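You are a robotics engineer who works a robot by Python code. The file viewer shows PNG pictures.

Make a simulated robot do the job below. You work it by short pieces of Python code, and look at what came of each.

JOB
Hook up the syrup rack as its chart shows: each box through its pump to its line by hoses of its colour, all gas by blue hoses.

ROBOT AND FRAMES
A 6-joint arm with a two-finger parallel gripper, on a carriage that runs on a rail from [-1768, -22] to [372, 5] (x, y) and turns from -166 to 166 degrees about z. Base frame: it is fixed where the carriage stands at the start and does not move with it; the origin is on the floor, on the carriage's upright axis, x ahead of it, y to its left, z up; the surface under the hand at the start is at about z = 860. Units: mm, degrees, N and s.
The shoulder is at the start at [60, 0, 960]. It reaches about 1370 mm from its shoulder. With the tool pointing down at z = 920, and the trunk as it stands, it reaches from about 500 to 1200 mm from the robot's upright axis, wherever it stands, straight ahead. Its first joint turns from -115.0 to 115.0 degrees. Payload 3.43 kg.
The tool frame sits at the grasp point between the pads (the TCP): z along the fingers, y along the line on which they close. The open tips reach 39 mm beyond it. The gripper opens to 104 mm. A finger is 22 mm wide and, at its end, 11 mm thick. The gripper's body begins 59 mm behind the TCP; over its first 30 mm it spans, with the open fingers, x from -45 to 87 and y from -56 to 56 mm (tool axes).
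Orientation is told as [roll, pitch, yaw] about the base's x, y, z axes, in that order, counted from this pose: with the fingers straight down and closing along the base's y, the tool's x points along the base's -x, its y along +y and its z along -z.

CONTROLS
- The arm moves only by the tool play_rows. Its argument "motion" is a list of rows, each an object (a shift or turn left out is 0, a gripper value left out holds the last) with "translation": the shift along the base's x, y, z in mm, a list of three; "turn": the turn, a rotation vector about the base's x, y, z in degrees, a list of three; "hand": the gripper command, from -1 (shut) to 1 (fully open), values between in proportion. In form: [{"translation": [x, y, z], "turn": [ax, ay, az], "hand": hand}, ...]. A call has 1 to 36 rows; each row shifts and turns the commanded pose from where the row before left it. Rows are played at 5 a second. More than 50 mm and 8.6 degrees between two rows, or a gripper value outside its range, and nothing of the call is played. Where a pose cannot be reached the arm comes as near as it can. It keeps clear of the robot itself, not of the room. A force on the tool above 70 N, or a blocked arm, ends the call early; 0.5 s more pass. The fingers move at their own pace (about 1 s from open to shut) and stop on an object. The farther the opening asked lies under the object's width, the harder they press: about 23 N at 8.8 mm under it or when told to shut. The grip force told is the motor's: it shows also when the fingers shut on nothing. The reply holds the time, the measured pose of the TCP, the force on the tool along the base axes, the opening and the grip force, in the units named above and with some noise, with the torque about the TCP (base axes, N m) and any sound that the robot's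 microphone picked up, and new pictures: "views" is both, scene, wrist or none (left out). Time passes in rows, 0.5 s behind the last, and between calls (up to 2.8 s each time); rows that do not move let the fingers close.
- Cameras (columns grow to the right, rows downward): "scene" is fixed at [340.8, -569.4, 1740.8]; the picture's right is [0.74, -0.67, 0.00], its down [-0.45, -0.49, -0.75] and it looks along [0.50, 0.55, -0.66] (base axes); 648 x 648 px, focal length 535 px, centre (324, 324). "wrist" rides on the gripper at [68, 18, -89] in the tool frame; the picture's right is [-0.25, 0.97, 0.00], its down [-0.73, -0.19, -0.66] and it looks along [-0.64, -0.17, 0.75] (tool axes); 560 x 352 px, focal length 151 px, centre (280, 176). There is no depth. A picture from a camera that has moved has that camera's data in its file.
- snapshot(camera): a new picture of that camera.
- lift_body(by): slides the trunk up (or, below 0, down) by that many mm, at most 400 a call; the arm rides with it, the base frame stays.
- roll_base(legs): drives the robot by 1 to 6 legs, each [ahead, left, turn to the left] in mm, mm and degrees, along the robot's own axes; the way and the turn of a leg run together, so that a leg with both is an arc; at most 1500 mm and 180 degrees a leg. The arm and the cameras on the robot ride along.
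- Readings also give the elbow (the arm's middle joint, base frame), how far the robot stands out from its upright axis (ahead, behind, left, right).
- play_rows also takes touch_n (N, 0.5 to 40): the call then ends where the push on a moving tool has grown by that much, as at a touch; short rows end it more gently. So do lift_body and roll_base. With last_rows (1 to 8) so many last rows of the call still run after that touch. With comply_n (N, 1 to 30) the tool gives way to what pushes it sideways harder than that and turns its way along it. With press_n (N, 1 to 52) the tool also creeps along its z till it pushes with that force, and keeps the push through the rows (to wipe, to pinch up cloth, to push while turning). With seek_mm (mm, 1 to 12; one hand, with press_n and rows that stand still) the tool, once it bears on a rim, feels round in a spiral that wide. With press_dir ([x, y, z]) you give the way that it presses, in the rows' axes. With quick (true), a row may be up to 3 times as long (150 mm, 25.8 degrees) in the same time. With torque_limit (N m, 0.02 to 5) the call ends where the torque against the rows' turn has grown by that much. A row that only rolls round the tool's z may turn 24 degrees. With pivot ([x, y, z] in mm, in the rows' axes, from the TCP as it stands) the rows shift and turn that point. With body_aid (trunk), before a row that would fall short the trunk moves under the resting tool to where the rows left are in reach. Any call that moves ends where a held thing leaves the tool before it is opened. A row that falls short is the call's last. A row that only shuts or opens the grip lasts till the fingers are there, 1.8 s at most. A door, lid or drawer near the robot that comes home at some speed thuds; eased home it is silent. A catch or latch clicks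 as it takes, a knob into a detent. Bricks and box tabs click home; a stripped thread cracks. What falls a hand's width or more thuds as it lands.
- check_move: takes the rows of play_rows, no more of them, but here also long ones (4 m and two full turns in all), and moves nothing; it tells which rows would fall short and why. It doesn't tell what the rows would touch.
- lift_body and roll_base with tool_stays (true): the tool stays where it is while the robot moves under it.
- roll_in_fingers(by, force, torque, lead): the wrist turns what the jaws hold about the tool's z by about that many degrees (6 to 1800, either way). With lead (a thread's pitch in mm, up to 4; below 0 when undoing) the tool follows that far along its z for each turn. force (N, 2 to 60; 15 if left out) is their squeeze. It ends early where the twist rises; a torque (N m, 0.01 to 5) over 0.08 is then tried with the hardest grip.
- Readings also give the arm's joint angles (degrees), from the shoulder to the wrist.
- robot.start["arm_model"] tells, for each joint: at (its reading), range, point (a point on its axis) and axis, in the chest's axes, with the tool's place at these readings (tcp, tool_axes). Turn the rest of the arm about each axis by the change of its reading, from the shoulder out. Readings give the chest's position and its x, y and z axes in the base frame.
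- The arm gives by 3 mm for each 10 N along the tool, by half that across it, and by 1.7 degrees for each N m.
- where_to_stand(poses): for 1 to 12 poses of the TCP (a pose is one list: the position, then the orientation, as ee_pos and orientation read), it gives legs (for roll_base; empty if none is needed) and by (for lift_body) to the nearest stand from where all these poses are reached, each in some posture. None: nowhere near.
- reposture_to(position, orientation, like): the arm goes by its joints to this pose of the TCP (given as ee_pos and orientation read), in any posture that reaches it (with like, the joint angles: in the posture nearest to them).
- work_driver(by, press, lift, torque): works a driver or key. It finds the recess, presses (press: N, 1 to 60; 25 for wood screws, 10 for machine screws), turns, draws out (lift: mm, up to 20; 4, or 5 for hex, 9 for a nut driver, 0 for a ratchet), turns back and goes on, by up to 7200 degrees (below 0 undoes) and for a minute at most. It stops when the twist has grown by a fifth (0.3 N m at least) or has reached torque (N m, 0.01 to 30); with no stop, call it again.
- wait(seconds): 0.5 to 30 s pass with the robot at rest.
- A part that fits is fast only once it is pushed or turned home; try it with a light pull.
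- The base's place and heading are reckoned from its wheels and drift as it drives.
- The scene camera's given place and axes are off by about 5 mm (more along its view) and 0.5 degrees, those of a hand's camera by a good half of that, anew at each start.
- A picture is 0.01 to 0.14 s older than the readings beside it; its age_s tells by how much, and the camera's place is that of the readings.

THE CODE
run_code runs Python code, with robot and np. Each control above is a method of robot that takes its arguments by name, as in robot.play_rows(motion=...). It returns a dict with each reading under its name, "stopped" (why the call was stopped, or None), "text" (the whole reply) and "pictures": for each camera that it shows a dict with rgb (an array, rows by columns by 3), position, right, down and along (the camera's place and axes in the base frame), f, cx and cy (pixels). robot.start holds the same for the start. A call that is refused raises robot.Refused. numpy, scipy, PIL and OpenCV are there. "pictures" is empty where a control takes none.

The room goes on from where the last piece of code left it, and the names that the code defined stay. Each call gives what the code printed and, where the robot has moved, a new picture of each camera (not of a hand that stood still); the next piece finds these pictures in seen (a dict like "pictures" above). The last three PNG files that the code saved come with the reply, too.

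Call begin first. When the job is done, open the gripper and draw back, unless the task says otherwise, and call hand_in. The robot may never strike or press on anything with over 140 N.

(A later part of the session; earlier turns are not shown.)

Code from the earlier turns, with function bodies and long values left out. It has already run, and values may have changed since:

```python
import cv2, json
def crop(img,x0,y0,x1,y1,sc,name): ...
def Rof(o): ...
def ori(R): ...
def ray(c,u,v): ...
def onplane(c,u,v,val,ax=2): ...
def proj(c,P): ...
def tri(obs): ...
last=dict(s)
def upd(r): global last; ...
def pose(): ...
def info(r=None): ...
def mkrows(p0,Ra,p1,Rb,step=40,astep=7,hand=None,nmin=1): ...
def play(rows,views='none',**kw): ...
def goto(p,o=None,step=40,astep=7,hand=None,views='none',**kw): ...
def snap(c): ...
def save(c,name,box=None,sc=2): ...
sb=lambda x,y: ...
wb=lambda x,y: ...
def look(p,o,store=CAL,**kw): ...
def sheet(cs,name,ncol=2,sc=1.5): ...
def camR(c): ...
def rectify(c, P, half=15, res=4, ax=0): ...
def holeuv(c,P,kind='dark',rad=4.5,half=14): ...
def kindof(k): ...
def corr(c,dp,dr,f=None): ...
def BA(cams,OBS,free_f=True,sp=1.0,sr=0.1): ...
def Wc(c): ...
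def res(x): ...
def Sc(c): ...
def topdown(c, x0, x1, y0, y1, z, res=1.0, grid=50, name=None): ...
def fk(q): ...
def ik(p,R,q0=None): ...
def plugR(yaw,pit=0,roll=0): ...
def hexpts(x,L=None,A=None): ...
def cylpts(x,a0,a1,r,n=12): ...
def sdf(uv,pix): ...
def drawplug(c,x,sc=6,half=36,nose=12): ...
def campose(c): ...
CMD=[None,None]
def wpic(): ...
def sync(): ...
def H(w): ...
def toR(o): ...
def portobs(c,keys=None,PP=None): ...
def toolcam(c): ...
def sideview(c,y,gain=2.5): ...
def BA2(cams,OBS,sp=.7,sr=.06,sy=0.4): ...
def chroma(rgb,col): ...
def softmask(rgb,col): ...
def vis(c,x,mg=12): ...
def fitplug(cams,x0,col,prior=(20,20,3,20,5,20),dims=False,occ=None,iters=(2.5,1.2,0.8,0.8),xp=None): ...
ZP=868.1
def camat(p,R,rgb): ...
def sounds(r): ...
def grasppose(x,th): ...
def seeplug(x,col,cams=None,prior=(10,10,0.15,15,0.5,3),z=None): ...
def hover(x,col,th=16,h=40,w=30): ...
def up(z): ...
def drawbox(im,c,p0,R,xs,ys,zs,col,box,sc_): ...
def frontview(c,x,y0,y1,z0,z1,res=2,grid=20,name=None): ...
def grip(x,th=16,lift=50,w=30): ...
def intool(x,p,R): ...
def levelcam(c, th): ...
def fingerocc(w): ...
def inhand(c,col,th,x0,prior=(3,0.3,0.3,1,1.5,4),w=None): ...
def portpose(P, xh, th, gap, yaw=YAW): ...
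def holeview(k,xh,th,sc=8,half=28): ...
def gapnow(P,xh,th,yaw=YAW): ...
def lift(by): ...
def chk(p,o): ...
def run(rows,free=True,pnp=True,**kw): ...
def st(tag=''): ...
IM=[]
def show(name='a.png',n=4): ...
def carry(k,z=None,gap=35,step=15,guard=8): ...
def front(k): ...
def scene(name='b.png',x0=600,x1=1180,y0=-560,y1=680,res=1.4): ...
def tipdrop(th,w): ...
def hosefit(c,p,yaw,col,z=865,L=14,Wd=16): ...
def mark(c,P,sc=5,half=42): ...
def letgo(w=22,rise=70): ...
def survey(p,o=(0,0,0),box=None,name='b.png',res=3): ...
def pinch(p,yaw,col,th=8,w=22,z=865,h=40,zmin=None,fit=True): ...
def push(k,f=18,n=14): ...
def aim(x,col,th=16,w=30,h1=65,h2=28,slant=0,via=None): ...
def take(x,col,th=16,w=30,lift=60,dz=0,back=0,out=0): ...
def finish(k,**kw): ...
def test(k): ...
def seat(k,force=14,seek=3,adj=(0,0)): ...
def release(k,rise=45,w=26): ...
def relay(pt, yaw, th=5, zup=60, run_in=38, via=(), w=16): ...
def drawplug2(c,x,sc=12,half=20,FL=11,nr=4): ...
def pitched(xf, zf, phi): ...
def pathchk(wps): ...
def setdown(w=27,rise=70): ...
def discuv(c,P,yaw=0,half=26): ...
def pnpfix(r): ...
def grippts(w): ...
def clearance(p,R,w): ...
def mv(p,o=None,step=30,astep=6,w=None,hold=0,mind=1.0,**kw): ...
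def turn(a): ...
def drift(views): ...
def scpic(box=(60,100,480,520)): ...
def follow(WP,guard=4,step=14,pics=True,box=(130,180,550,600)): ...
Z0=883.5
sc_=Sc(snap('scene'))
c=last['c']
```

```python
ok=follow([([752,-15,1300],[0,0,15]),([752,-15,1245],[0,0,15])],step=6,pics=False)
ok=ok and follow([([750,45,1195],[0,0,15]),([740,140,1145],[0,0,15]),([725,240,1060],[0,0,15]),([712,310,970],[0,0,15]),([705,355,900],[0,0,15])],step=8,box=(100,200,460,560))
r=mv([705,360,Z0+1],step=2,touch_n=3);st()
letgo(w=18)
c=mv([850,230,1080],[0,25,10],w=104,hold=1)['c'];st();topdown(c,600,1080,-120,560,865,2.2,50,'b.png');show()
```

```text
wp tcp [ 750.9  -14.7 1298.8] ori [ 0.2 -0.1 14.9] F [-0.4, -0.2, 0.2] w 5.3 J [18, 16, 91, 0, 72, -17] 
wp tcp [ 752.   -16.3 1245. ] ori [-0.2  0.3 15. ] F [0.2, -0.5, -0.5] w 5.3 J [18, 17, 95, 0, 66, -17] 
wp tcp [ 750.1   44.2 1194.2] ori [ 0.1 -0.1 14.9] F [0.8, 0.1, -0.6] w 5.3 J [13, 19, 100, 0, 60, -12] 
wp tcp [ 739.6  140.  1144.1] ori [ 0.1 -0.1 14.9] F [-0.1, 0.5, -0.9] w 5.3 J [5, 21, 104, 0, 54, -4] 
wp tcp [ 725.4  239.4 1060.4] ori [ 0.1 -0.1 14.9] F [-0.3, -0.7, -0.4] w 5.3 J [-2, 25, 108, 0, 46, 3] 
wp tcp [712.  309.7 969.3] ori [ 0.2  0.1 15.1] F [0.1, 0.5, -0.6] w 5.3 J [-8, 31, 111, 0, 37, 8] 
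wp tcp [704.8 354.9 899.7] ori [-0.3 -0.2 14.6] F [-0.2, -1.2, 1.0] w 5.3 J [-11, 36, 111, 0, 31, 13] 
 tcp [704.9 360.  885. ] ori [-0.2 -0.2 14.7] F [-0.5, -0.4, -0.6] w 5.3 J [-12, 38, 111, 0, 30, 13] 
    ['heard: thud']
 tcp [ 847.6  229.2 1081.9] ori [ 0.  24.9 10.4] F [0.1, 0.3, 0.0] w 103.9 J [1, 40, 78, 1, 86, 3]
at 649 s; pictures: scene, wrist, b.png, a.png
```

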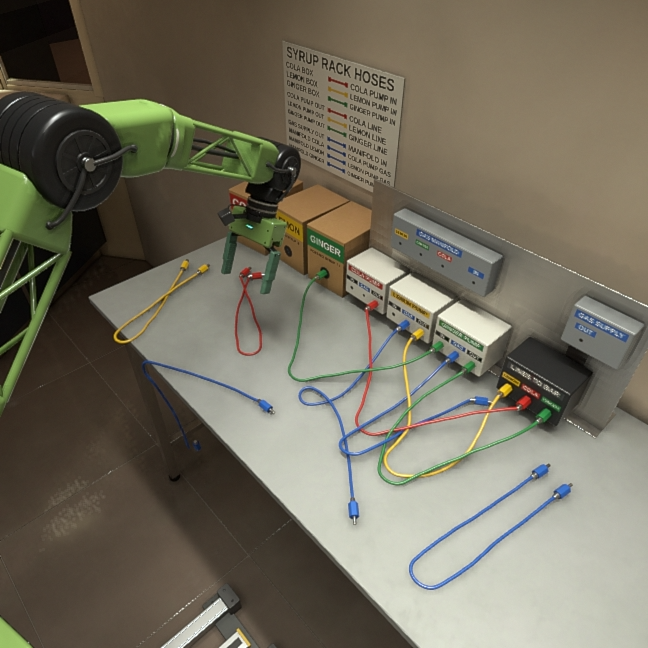

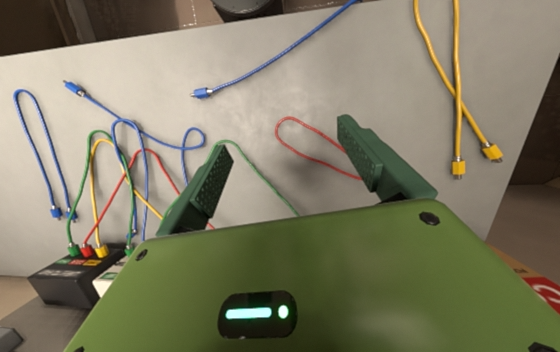

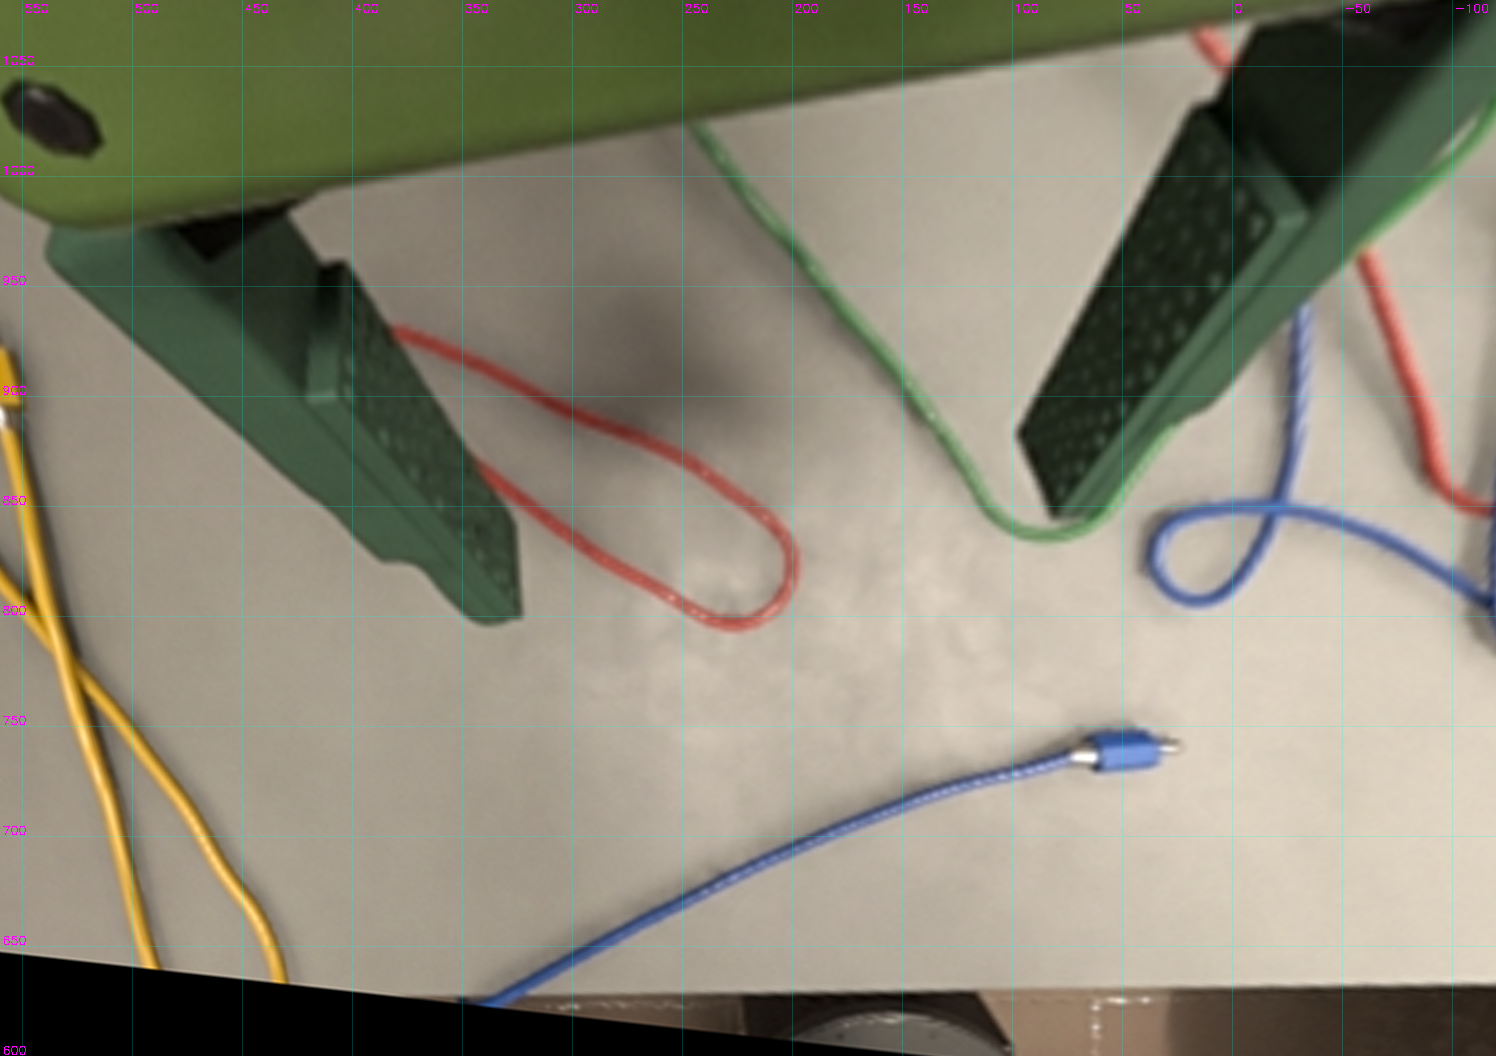

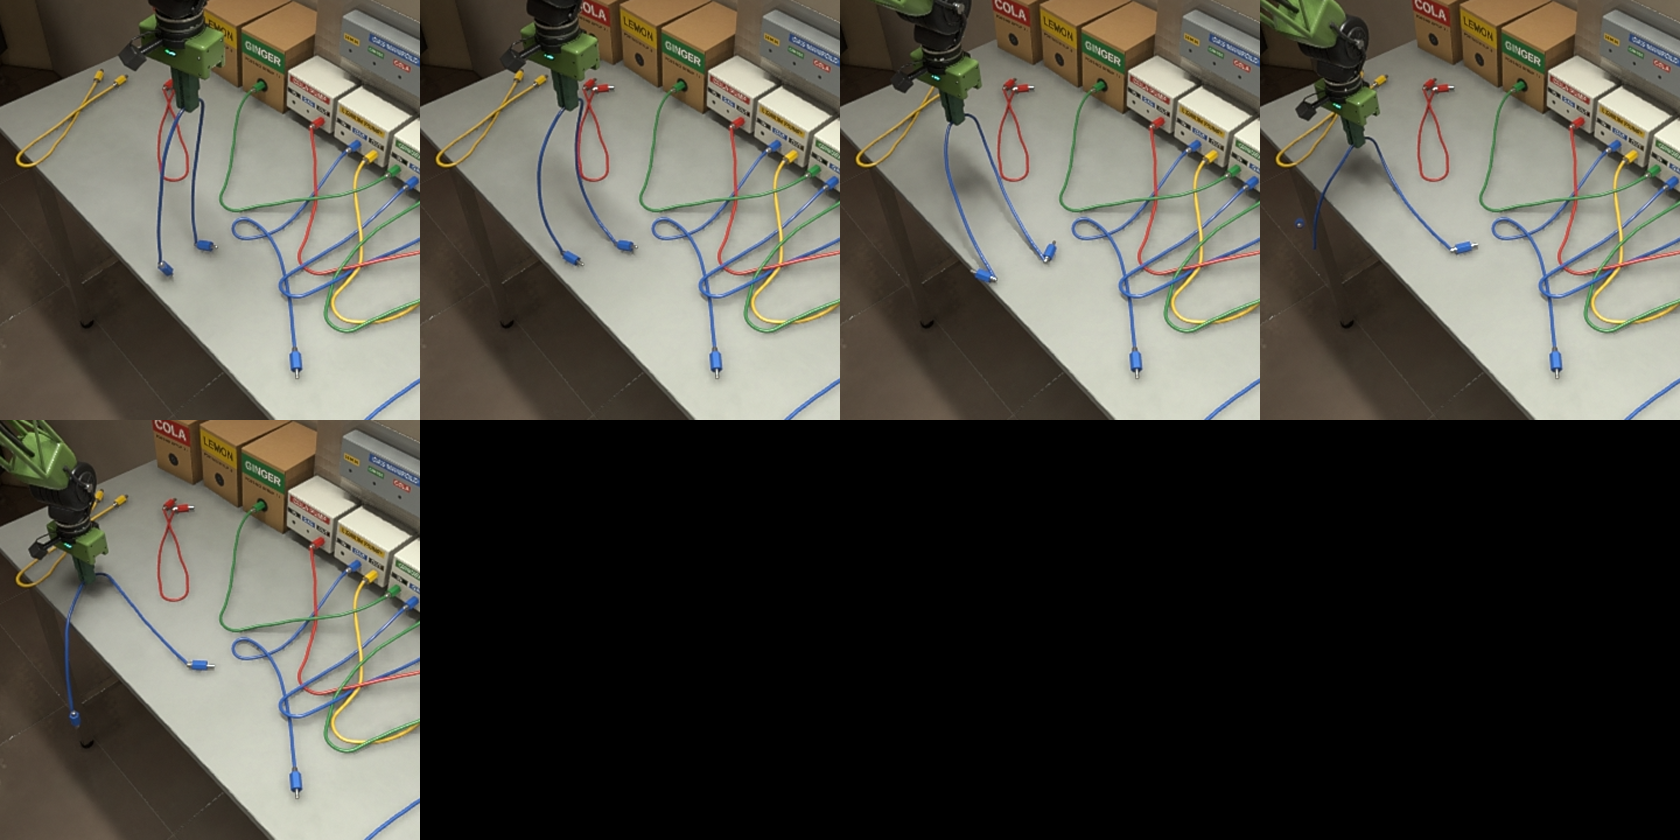

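```python
mv([745,60,990],[0,-16,-87],step=45,astep=8,w=32);scpic((60,250,360,550))
x=aim([739,47,ZP,-87,0,0],'b',w=32);ok=take(x,'b',w=32,lift=40);scpic((60,250,360,550));show()
```

```text
fit [ 746.18   52.66  868.07 -117.57   -0.04  -10.02] 0.328
fit [ 744.94   55.2   868.07 -116.56   -0.06    0.15] 0.368
aim tcp [748.6  57.7 915. ] ori [  -0.1  -15.6 -117.6] F [0.3, -0.6, 0.2] w 31.4 J [8, 36, 112, -19, 42, 140] 
down tcp [748.2  60.3 899.1] ori [  -0.   -16.1 -116.7] F [-0.6, 0.5, -0.4] w 31.4 J [8, 37, 112, -20, 41, 141] STOP
touched 9.10296946838189 above the aim
at 660 s; pictures: scene, wrist, a.png
```

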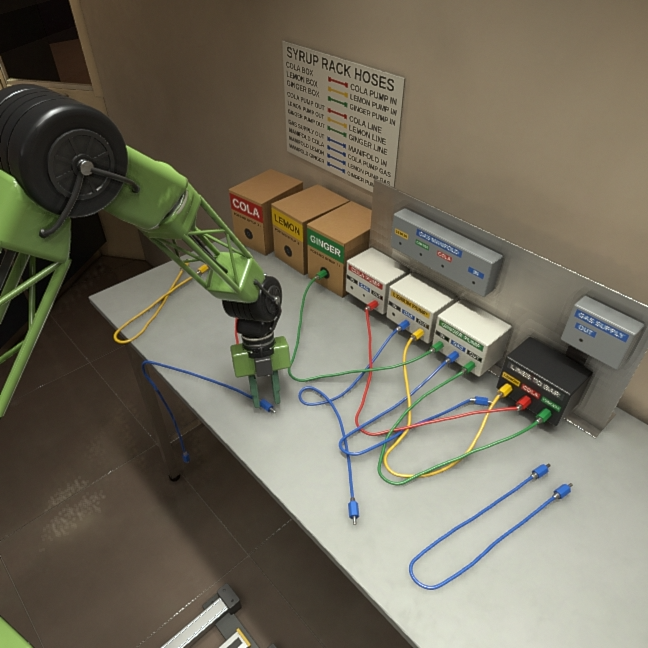

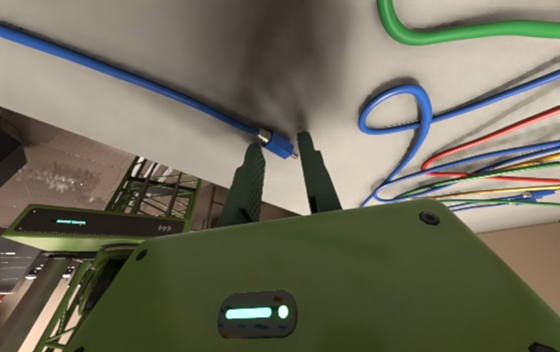

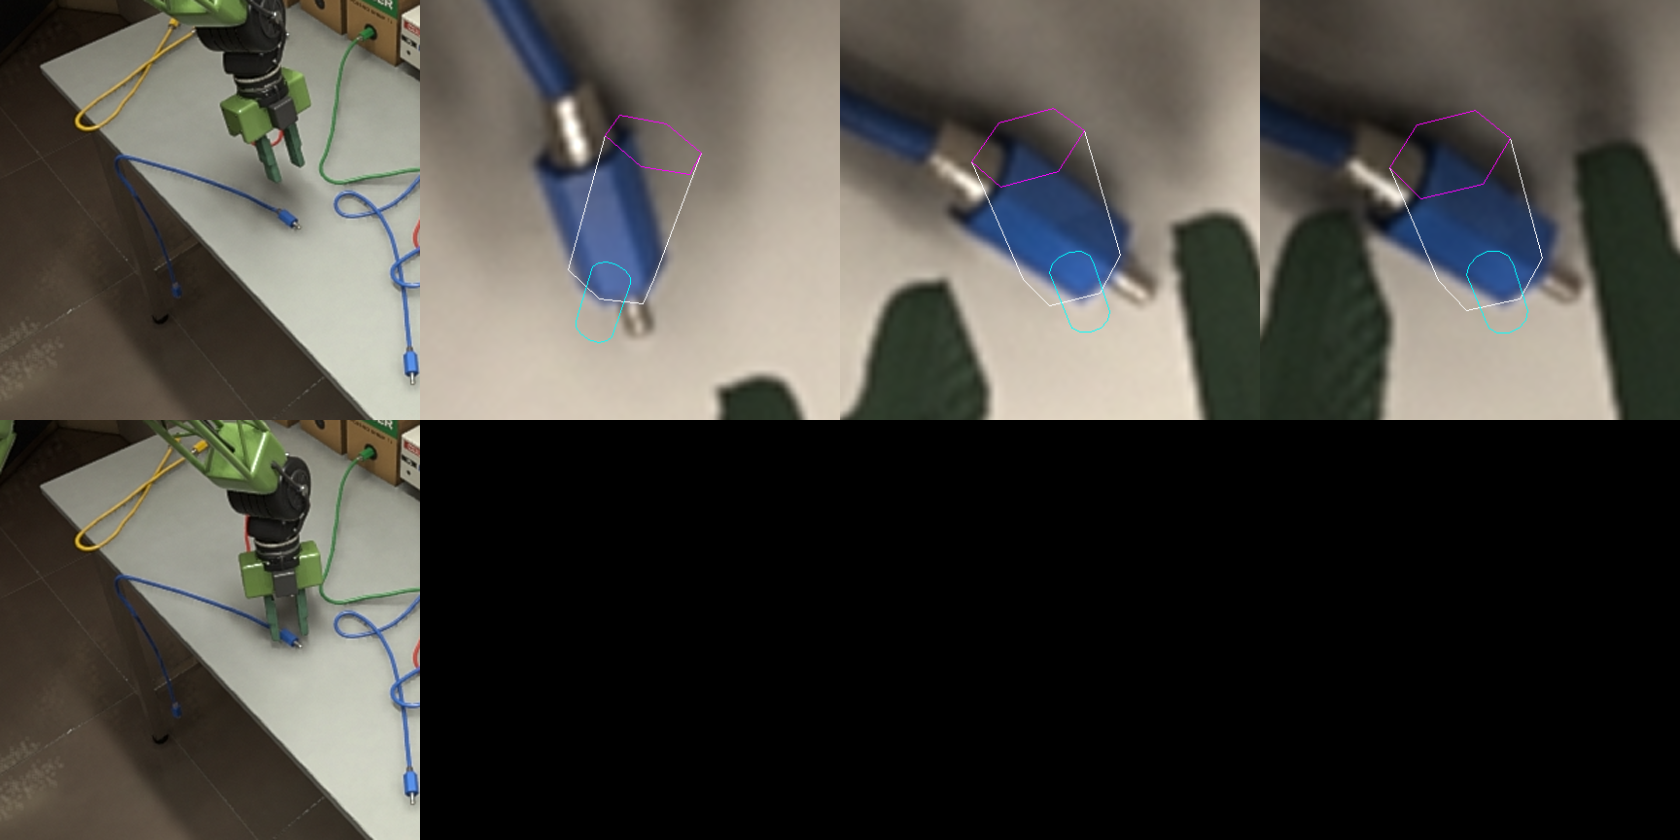

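```python
def _soft0(rgb,col):
    f=rgb.astype(np.float32);r,g,b=f[...,0],f[...,1],f[...,2];sm=r+g+b+20
    if col=='b': v=(b-r)/sm; lo,hi=-0.04,0.22
    if col=='r': v=(r-g)/sm; lo,hi=0.03,0.4
    if col=='g': v=(g-r)/sm; lo,hi=-0.01,0.24
    if col=='y': v=(np.minimum(r,g*1.35)-b)/sm; lo,hi=0.08,0.44
    return np.clip((v-lo)/(hi-lo),0,1)
def seeplug(x,col,cams=None,prior=(6,6,0.15,3,0.5,2),z=None):
    x0=np.array(x,float)
    if z is None: x0[2]=ZP;x0[4:]=0
    best=None
    for it in ((2.5,1.2,0.8,0.8),(1.2,0.8,0.8)):
        xx,e=fitplug(cams or [last['c']],x0,col,prior=prior,iters=it)
        if best is None or e<best[1]: best=(xx,e)
    return best
mv(CMD[0]+[0,0,45],step=12)
x=aim([741,49,ZP,-83,0,0],'b',w=32);show()
```

```text
fit [743.1   55.09 868.08 -83.82  -0.08   0.61] 0.087
fit [743.5   56.47 868.06 -83.89  -0.03   0.34] 0.112
aim tcp [742.6  60.6 916. ] ori [  0.3 -15.8 -83.6] F [0.2, -0.1, 1.0] w 31.4 J [7, 34, 117, -30, 32, 118]
at 664 s; pictures: scene, wrist, a.png
```

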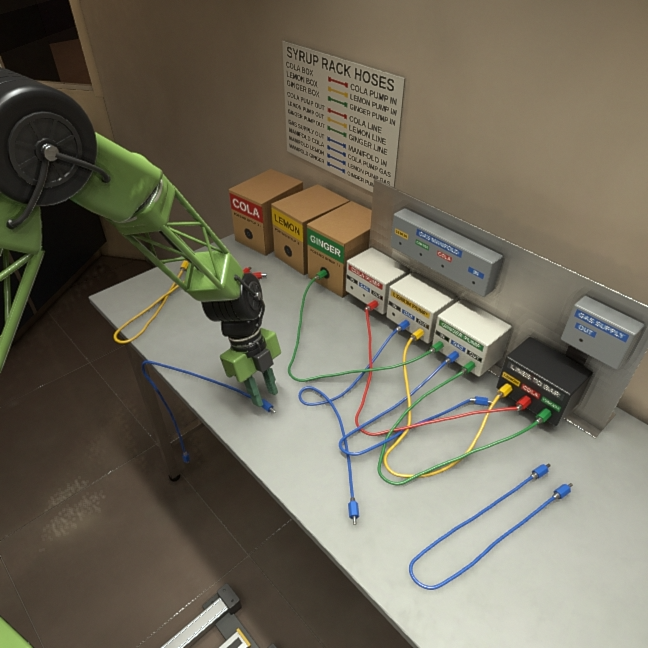

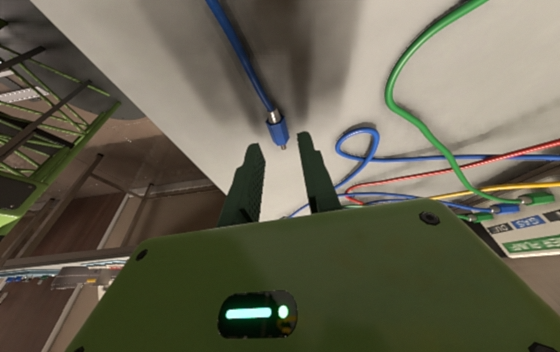

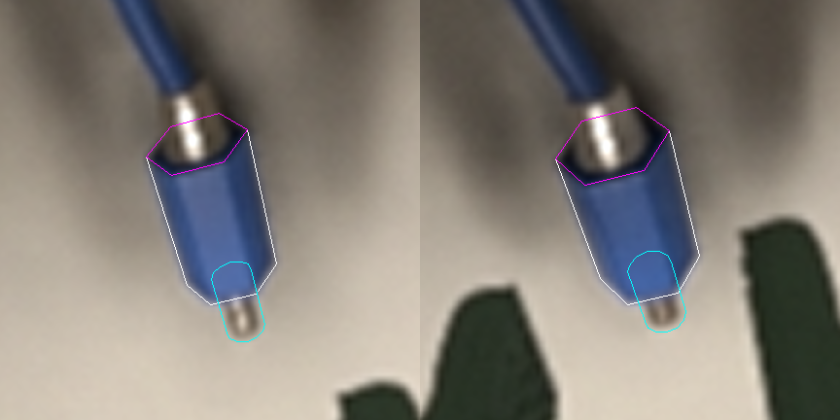

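```python
ok=take(x,'b',w=32,lift=40)
if ok: ok=follow([([740,130,1100],[0,-16,-70]),([730,240,1280],[0,-16,-50]),([735,290,1420],[0,-16,-30])],step=12,box=(0,60,460,520))
show()
```

```text
down tcp [742.2  62.9 890.1] ori [ -0.4 -16.2 -84.1] F [0.1, -1.0, 1.0] w 31.4 J [7, 36, 117, -32, 31, 121] 
nominal 6.6 -19.9 in hand [  5.62   0.05 -19.95   0.05  -0.07   0.39] 0.11 w 18.4
lift tcp [741.8  62.5 928. ] ori [ -0.2 -16.2 -84. ] F [0.9, -0.3, 0.1] w 18.4 J [7, 33, 116, -29, 34, 118] 
wp tcp [ 739.2  129.5 1100.8] ori [ -0.4 -16.2 -69.9] F [-0.6, 0.2, -0.3] w 18.4 J [1, 22, 109, -21, 49, 98] 
wp tcp [ 730.4  239.3 1281.1] ori [  0.2 -16.2 -49.9] F [0.0, 0.3, -0.8] w 18.4 J [-7, 16, 94, -17, 65, 79] 
wp tcp [ 734.8  289.8 1419.5] ori [  0.1 -16.  -29.6] F [-0.3, 0.8, -0.3] w 18.4 J [-9, 15, 77, -13, 77, 57]
at 686 s; pictures: scene, wrist, a.png
```

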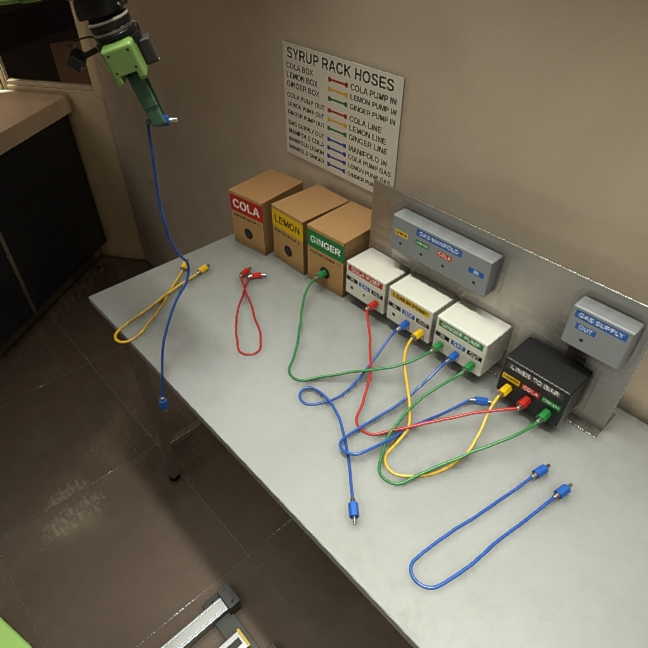

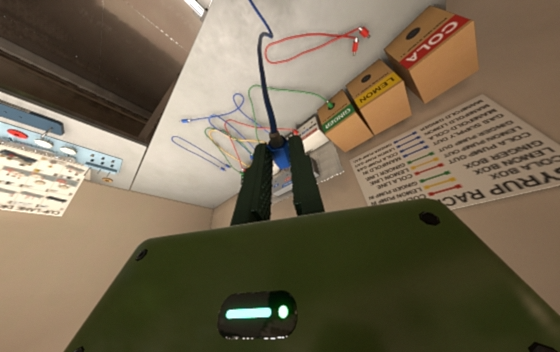

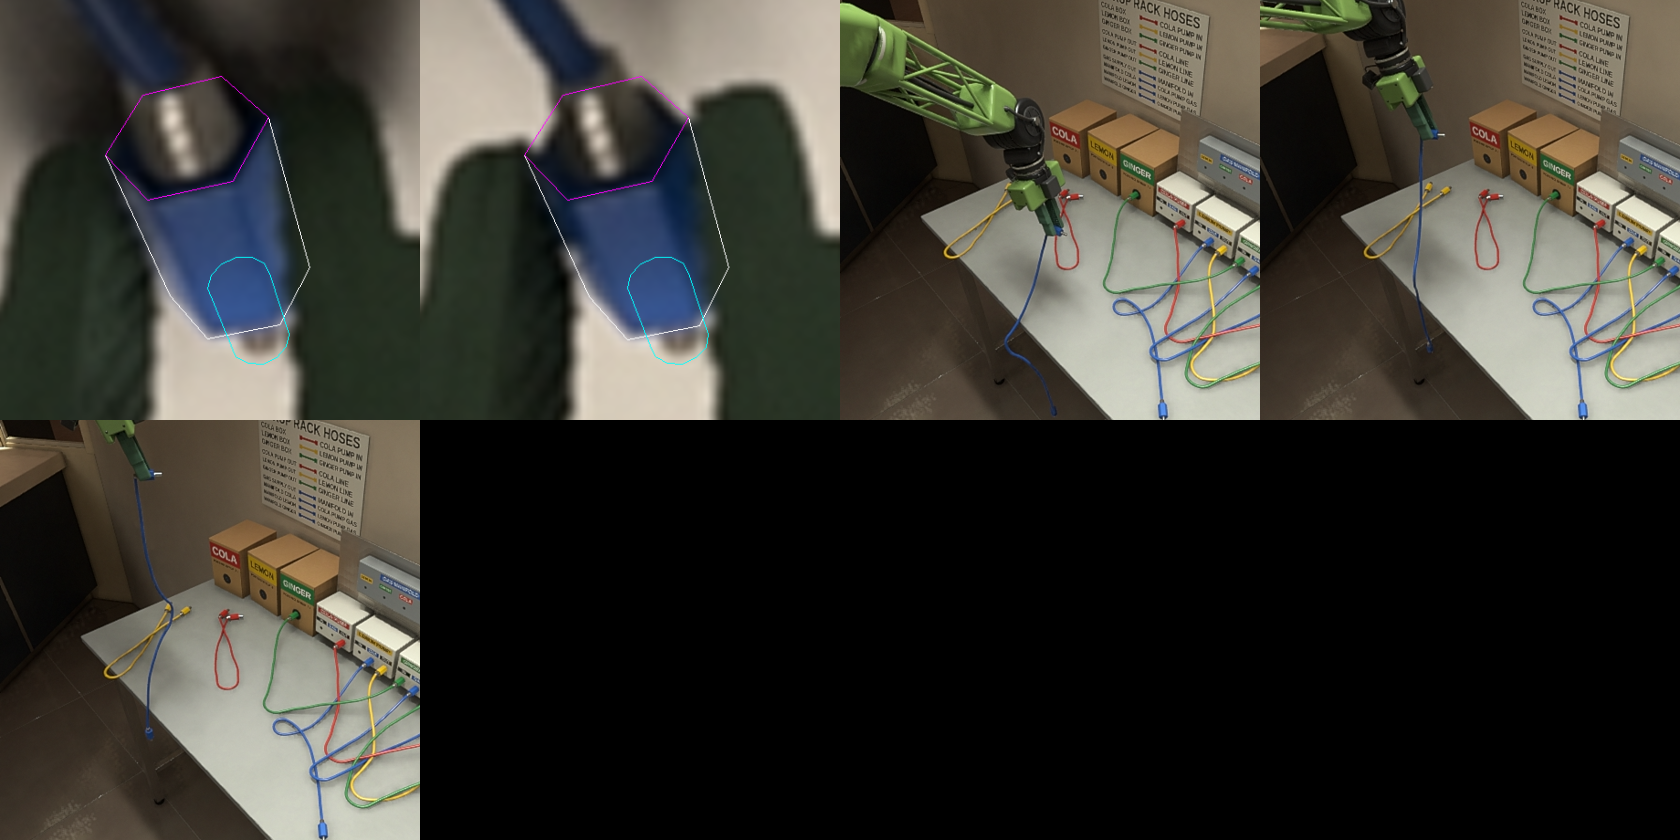

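```python
pathchk([([740,290,1590],[0,-16,0]),([810,330,1590],[0,-16,0])])
ok=follow([([740,290,1590],[0,-16,0]),([810,330,1590],[0,-16,0])],step=8,box=(0,60,460,520))
upd(robot.wait(seconds=3));scpic((0,60,460,520));run([{}]);show()
```

```text
[740, 290, 1590] [0, -16, 0] [-8. 18. 52. -6. 95. 22.] 0.0
[810, 330, 1590] [0, -16, 0] [ -8.  29.  33.  -7. 103.  22.] 0.0
every row is in reach 6
wp tcp [ 740.5  289.1 1590.1] ori [ -0.  -16.1  -0.1] F [-0.2, 0.1, -0.5] w 18.4 J [-7, 18, 52, -6, 94, 22] 
wp tcp [ 810.5  329.9 1588.8] ori [  0.3 -15.6  -0.2] F [0.1, -0.9, -0.5] w 18.4 J [-8, 29, 33, -6, 103, 22]
at 700 s; pictures: scene, wrist, a.png
```

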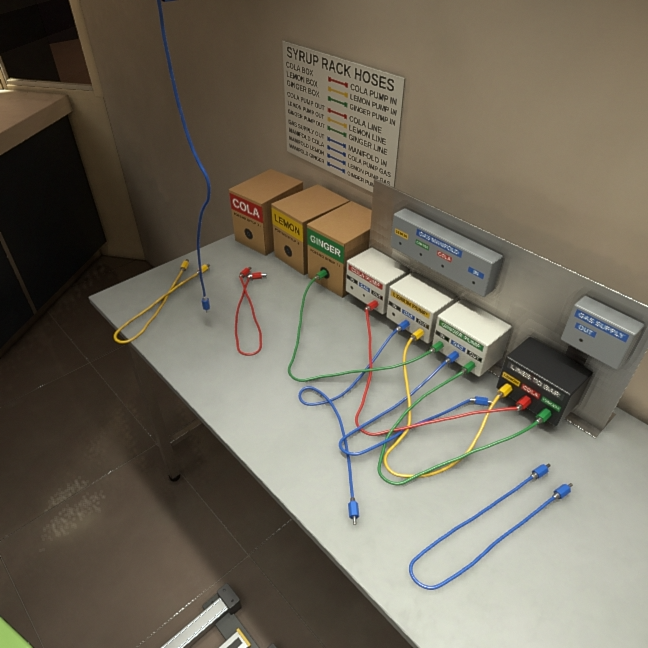

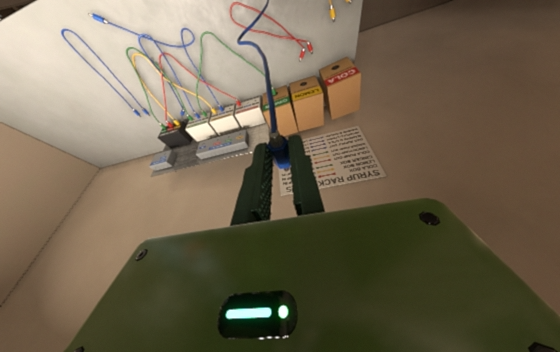

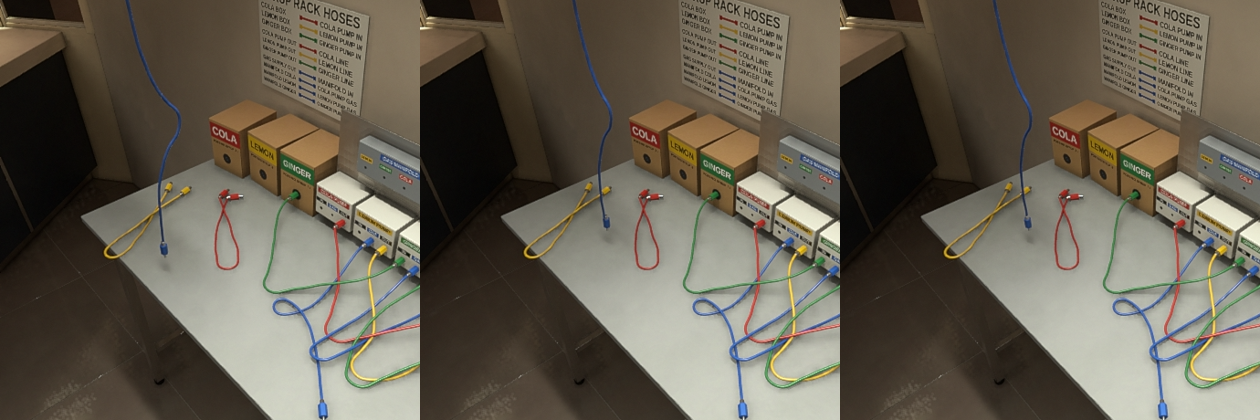

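```python
print(onplane(Sc(seen['scene']),208,320,861))
ok=follow([([790,320,1560],[0,-16,0]),([830,250,1480],[0,-16,0]),([895,180,1340],[0,-16,0]),([950,150,1220],[0,-16,0])],step=8,box=(60,160,460,560));show()
```

```text
[804.28 376.72 861.  ]
wp tcp [ 790.8  320.6 1559.5] ori [ -0.1 -16.1   0. ] F [1.0, -0.1, -0.1] w 18.4 J [-8, 23, 47, -6, 94, 23] 
wp tcp [ 830.6  250.1 1480.7] ori [  0.  -15.9  -0. ] F [-0.1, -1.1, -0.6] w 18.4 J [-2, 22, 60, -5, 82, 18] 
wp tcp [ 895.6  181.1 1340.6] ori [ -0.1 -16.   -0.1] F [0.7, -0.2, -1.2] w 18.4 J [3, 25, 72, -3, 66, 13] 
wp tcp [ 949.   149.6 1221.3] ori [ -0.1 -16.    0.5] F [0.3, -0.7, -0.4] w 18.4 J [6, 30, 77, -3, 55, 10]
at 717 s; pictures: scene, wrist, a.png
```

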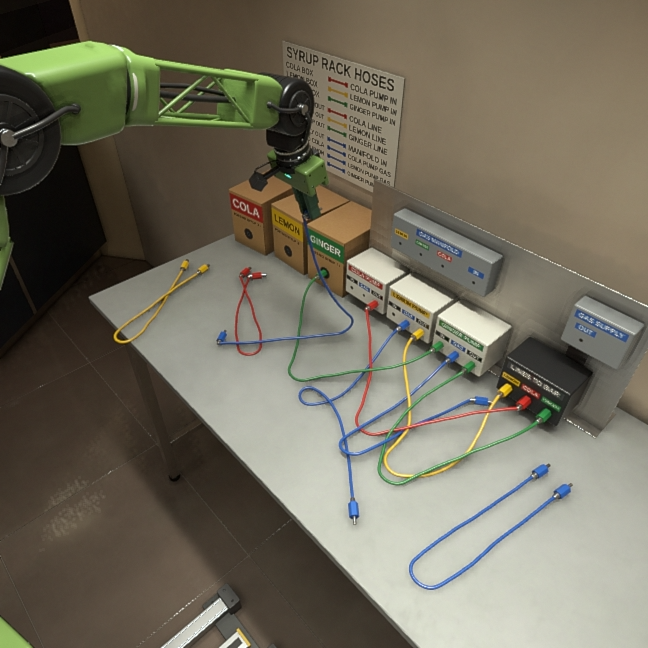

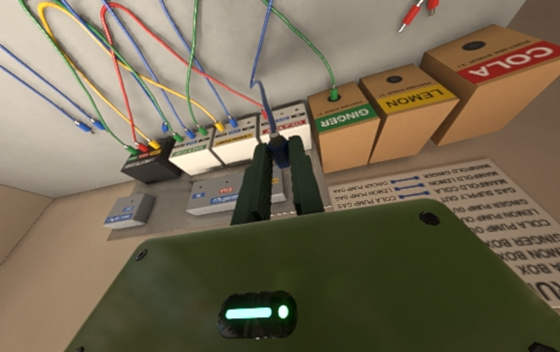

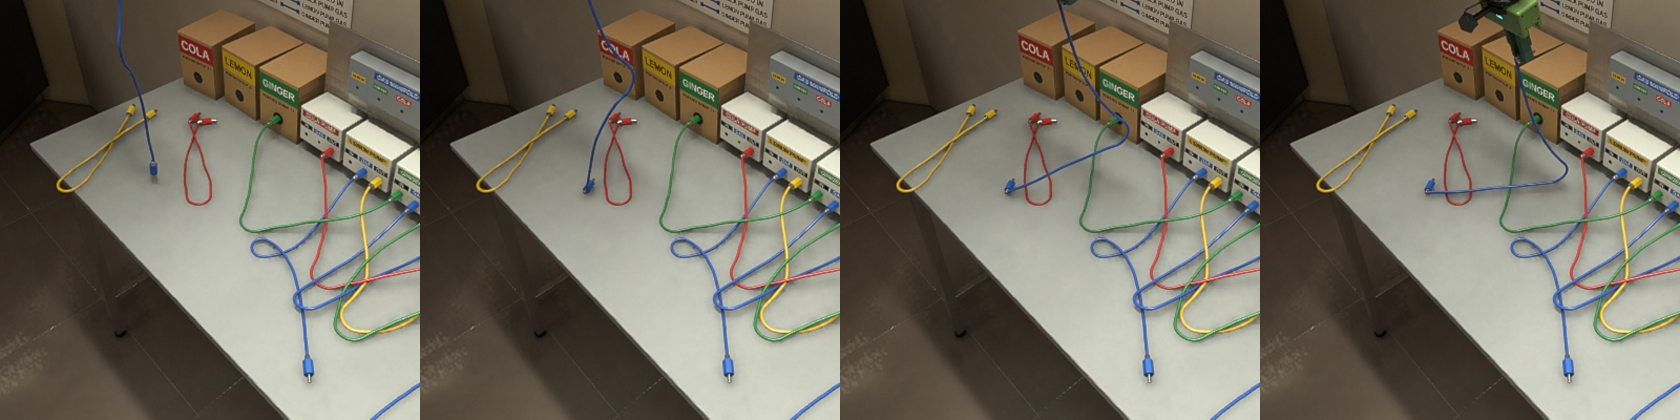

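```python
ok=follow([([870,60,1250],[0,-16,0]),([770,-10,1220],[0,-16,0]),([800,0,1130],[0,-16,0]),([920,70,1090],[0,-16,0]),([1020,130,1020],[0,-16,0])],step=9,box=(100,160,500,560));show()
```

```text
wp tcp [ 870.6   59.8 1248.2] ori [ -0.  -16.   -0.2] F [1.2, -0.1, -0.9] w 18.4 J [12, 22, 88, -1, 52, 4] 
wp tcp [ 769.6   -9.  1220.5] ori [ -0.1 -16.2   0. ] F [-0.2, -0.2, -0.3] w 18.4 J [18, 15, 103, 0, 44, -2] 
wp tcp [ 798.9   -0.3 1129.4] ori [ -0.1 -16.1  -0.1] F [0.3, -0.1, -0.2] w 18.4 J [17, 21, 107, 0, 35, -1] 
wp tcp [ 919.8   68.6 1090.5] ori [ -0.1 -16.1  -0. ] F [0.3, 0.3, 0.4] w 18.4 J [12, 31, 93, -1, 38, 5] 
wp tcp [1020.6  130.7 1020.9] ori [  0.  -15.9  -0. ] F [0.5, 0.2, 0.0] w 18.4 J [8, 42, 80, -3, 41, 9]
at 740 s; pictures: scene, wrist, a.png
```

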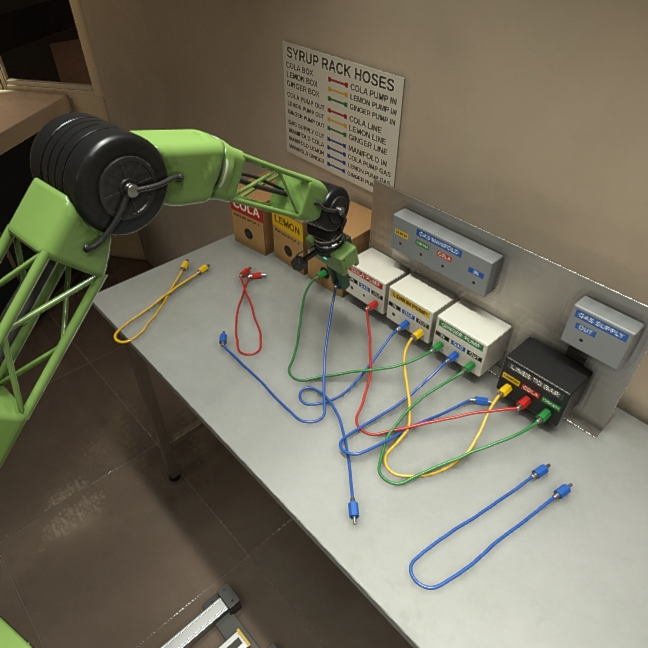

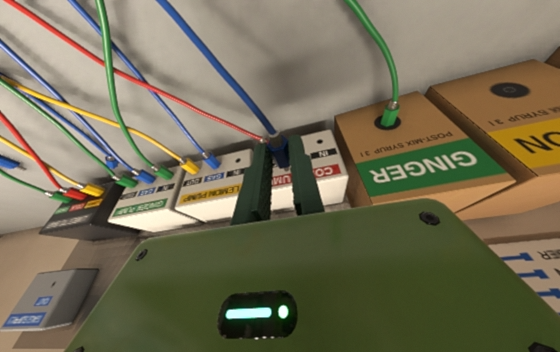

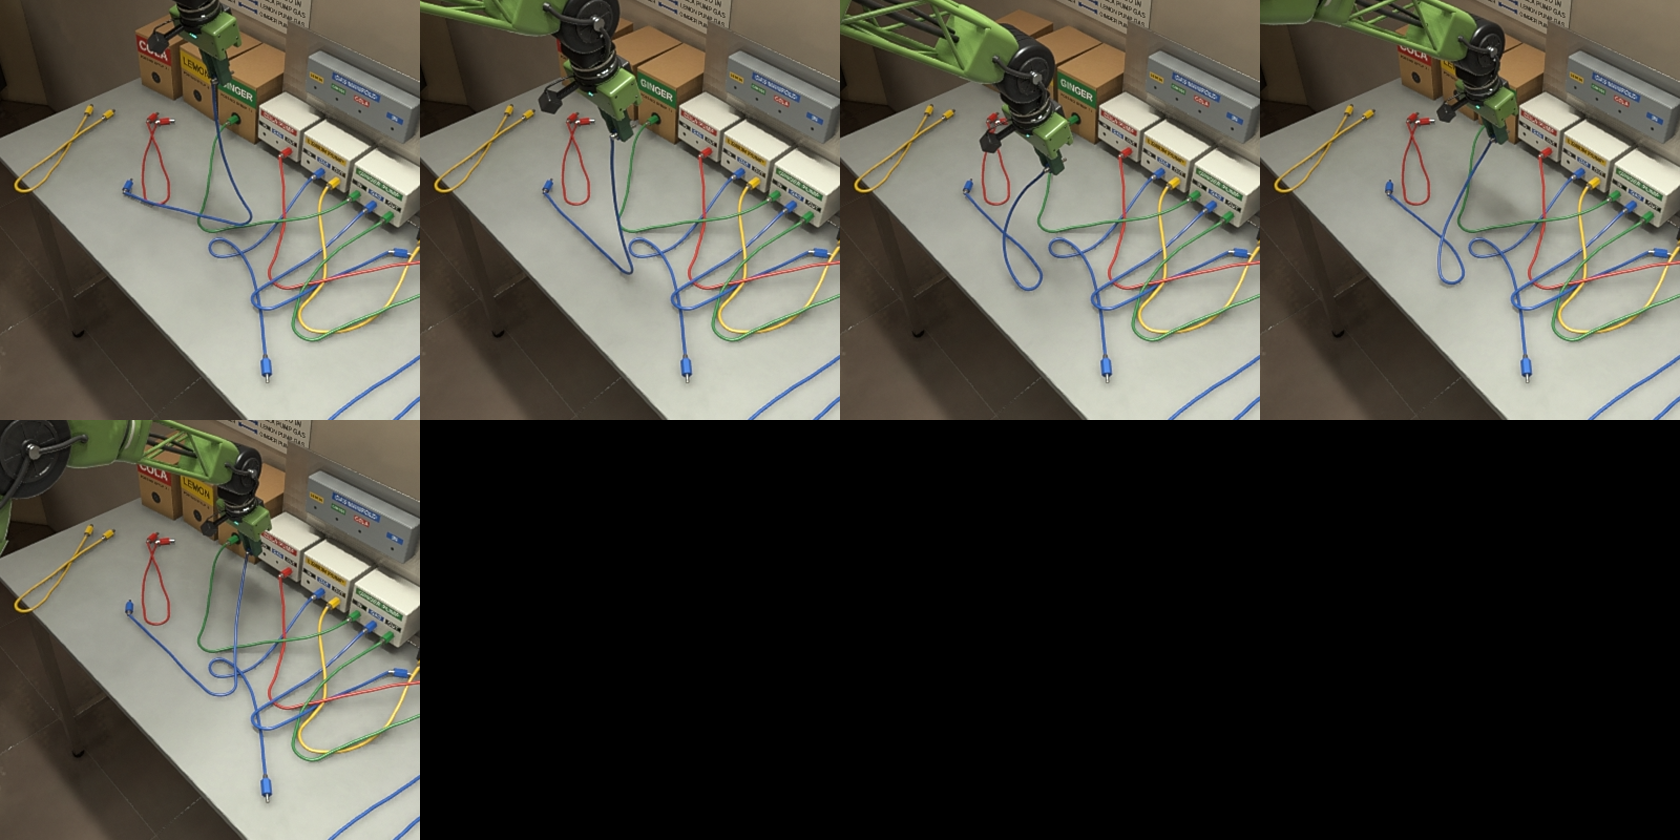

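```python
if carry('cGAS',z=985): front('cGAS')
show()
```

```text
over tcp [1045.7  138.8  983.9] ori [  0.2 -16.2   1. ] F [0.2, 0.1, -0.5] w 18.4 J [8, 45, 77, -2, 40, 8] 
['cIN', 'lIN'] [-0.41  1.09  0.18]
front tcp [1076.5  136.2  938.5] ori [  0.2 -16.1   0.5] F [-0.5, -0.7, -0.6] w 18.4 J [8, 50, 73, -2, 39, 8] 
[-3.31 -1.54  0.05]
at 744 s; pictures: scene, wrist, a.png
```

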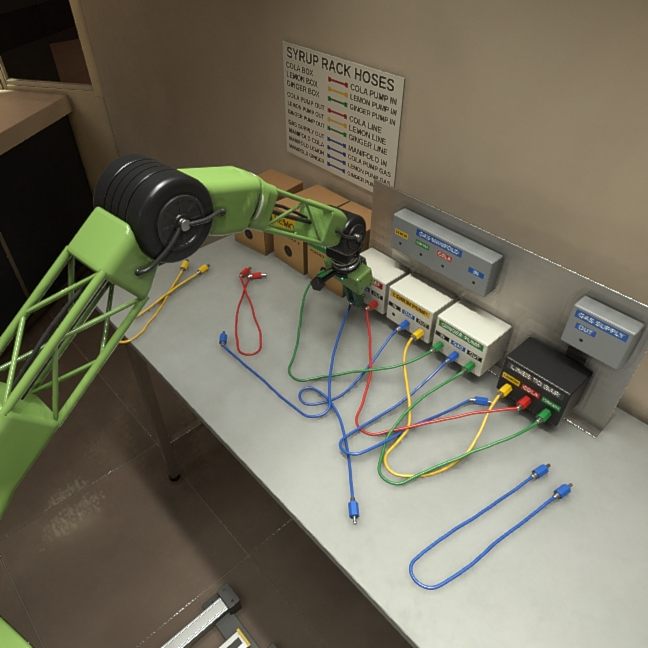

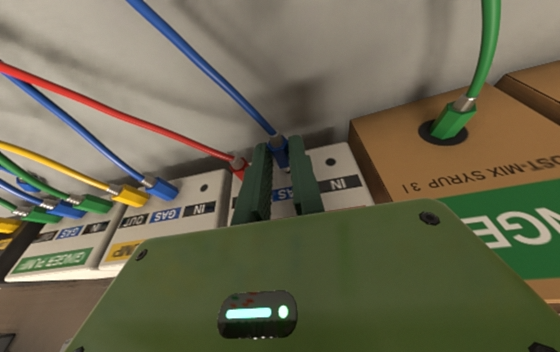

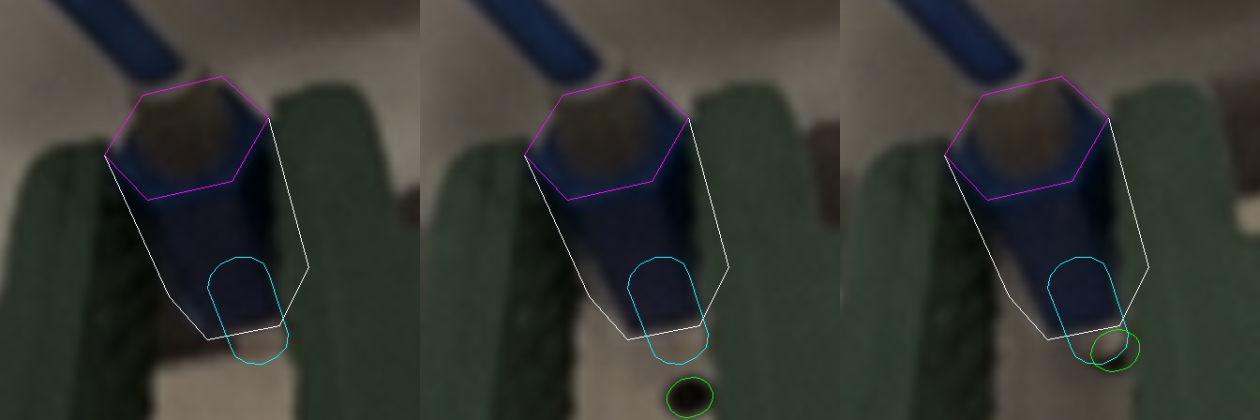

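```python
if finish('cGAS'):
    mv([1000,250,1060],[0,0,0],w=104)
    c=survey([960,400,1040],(0,10,0),box=(760,1135,180,640))
show()
```

```text
trim [-3.47  0.06  0.39]
    ['heard: snap']
STOPPED stopped in row 5: it sank and bears again, or is held from two sides; the commanded pose is now the measured one
seat cGAS [11.51 -0.43  1.42] snap True ['mean force: [-6.24, 0.1, 1.14]', 'the tool went since the first touch: [13.3, 0.4, 2.1]']
 tcp [1092.4  137.4  941.5] ori [  0.5 -13.    0.4] F [-2.7, 1.8, -1.1] w 18.4 J [9, 52, 68, -1, 46, 7] STOP
pull held True [11.47 -0.42  1.46] push True [11.45 -0.44  1.42]
clear tcp [1083.3  138.7  985.5] ori [ -0.2 -16.    0.7] F [0.3, -0.2, 0.7] w 26.1 J [8, 49, 70, -2, 44, 8]
at 758 s; pictures: scene, wrist, b.png, a.png
```

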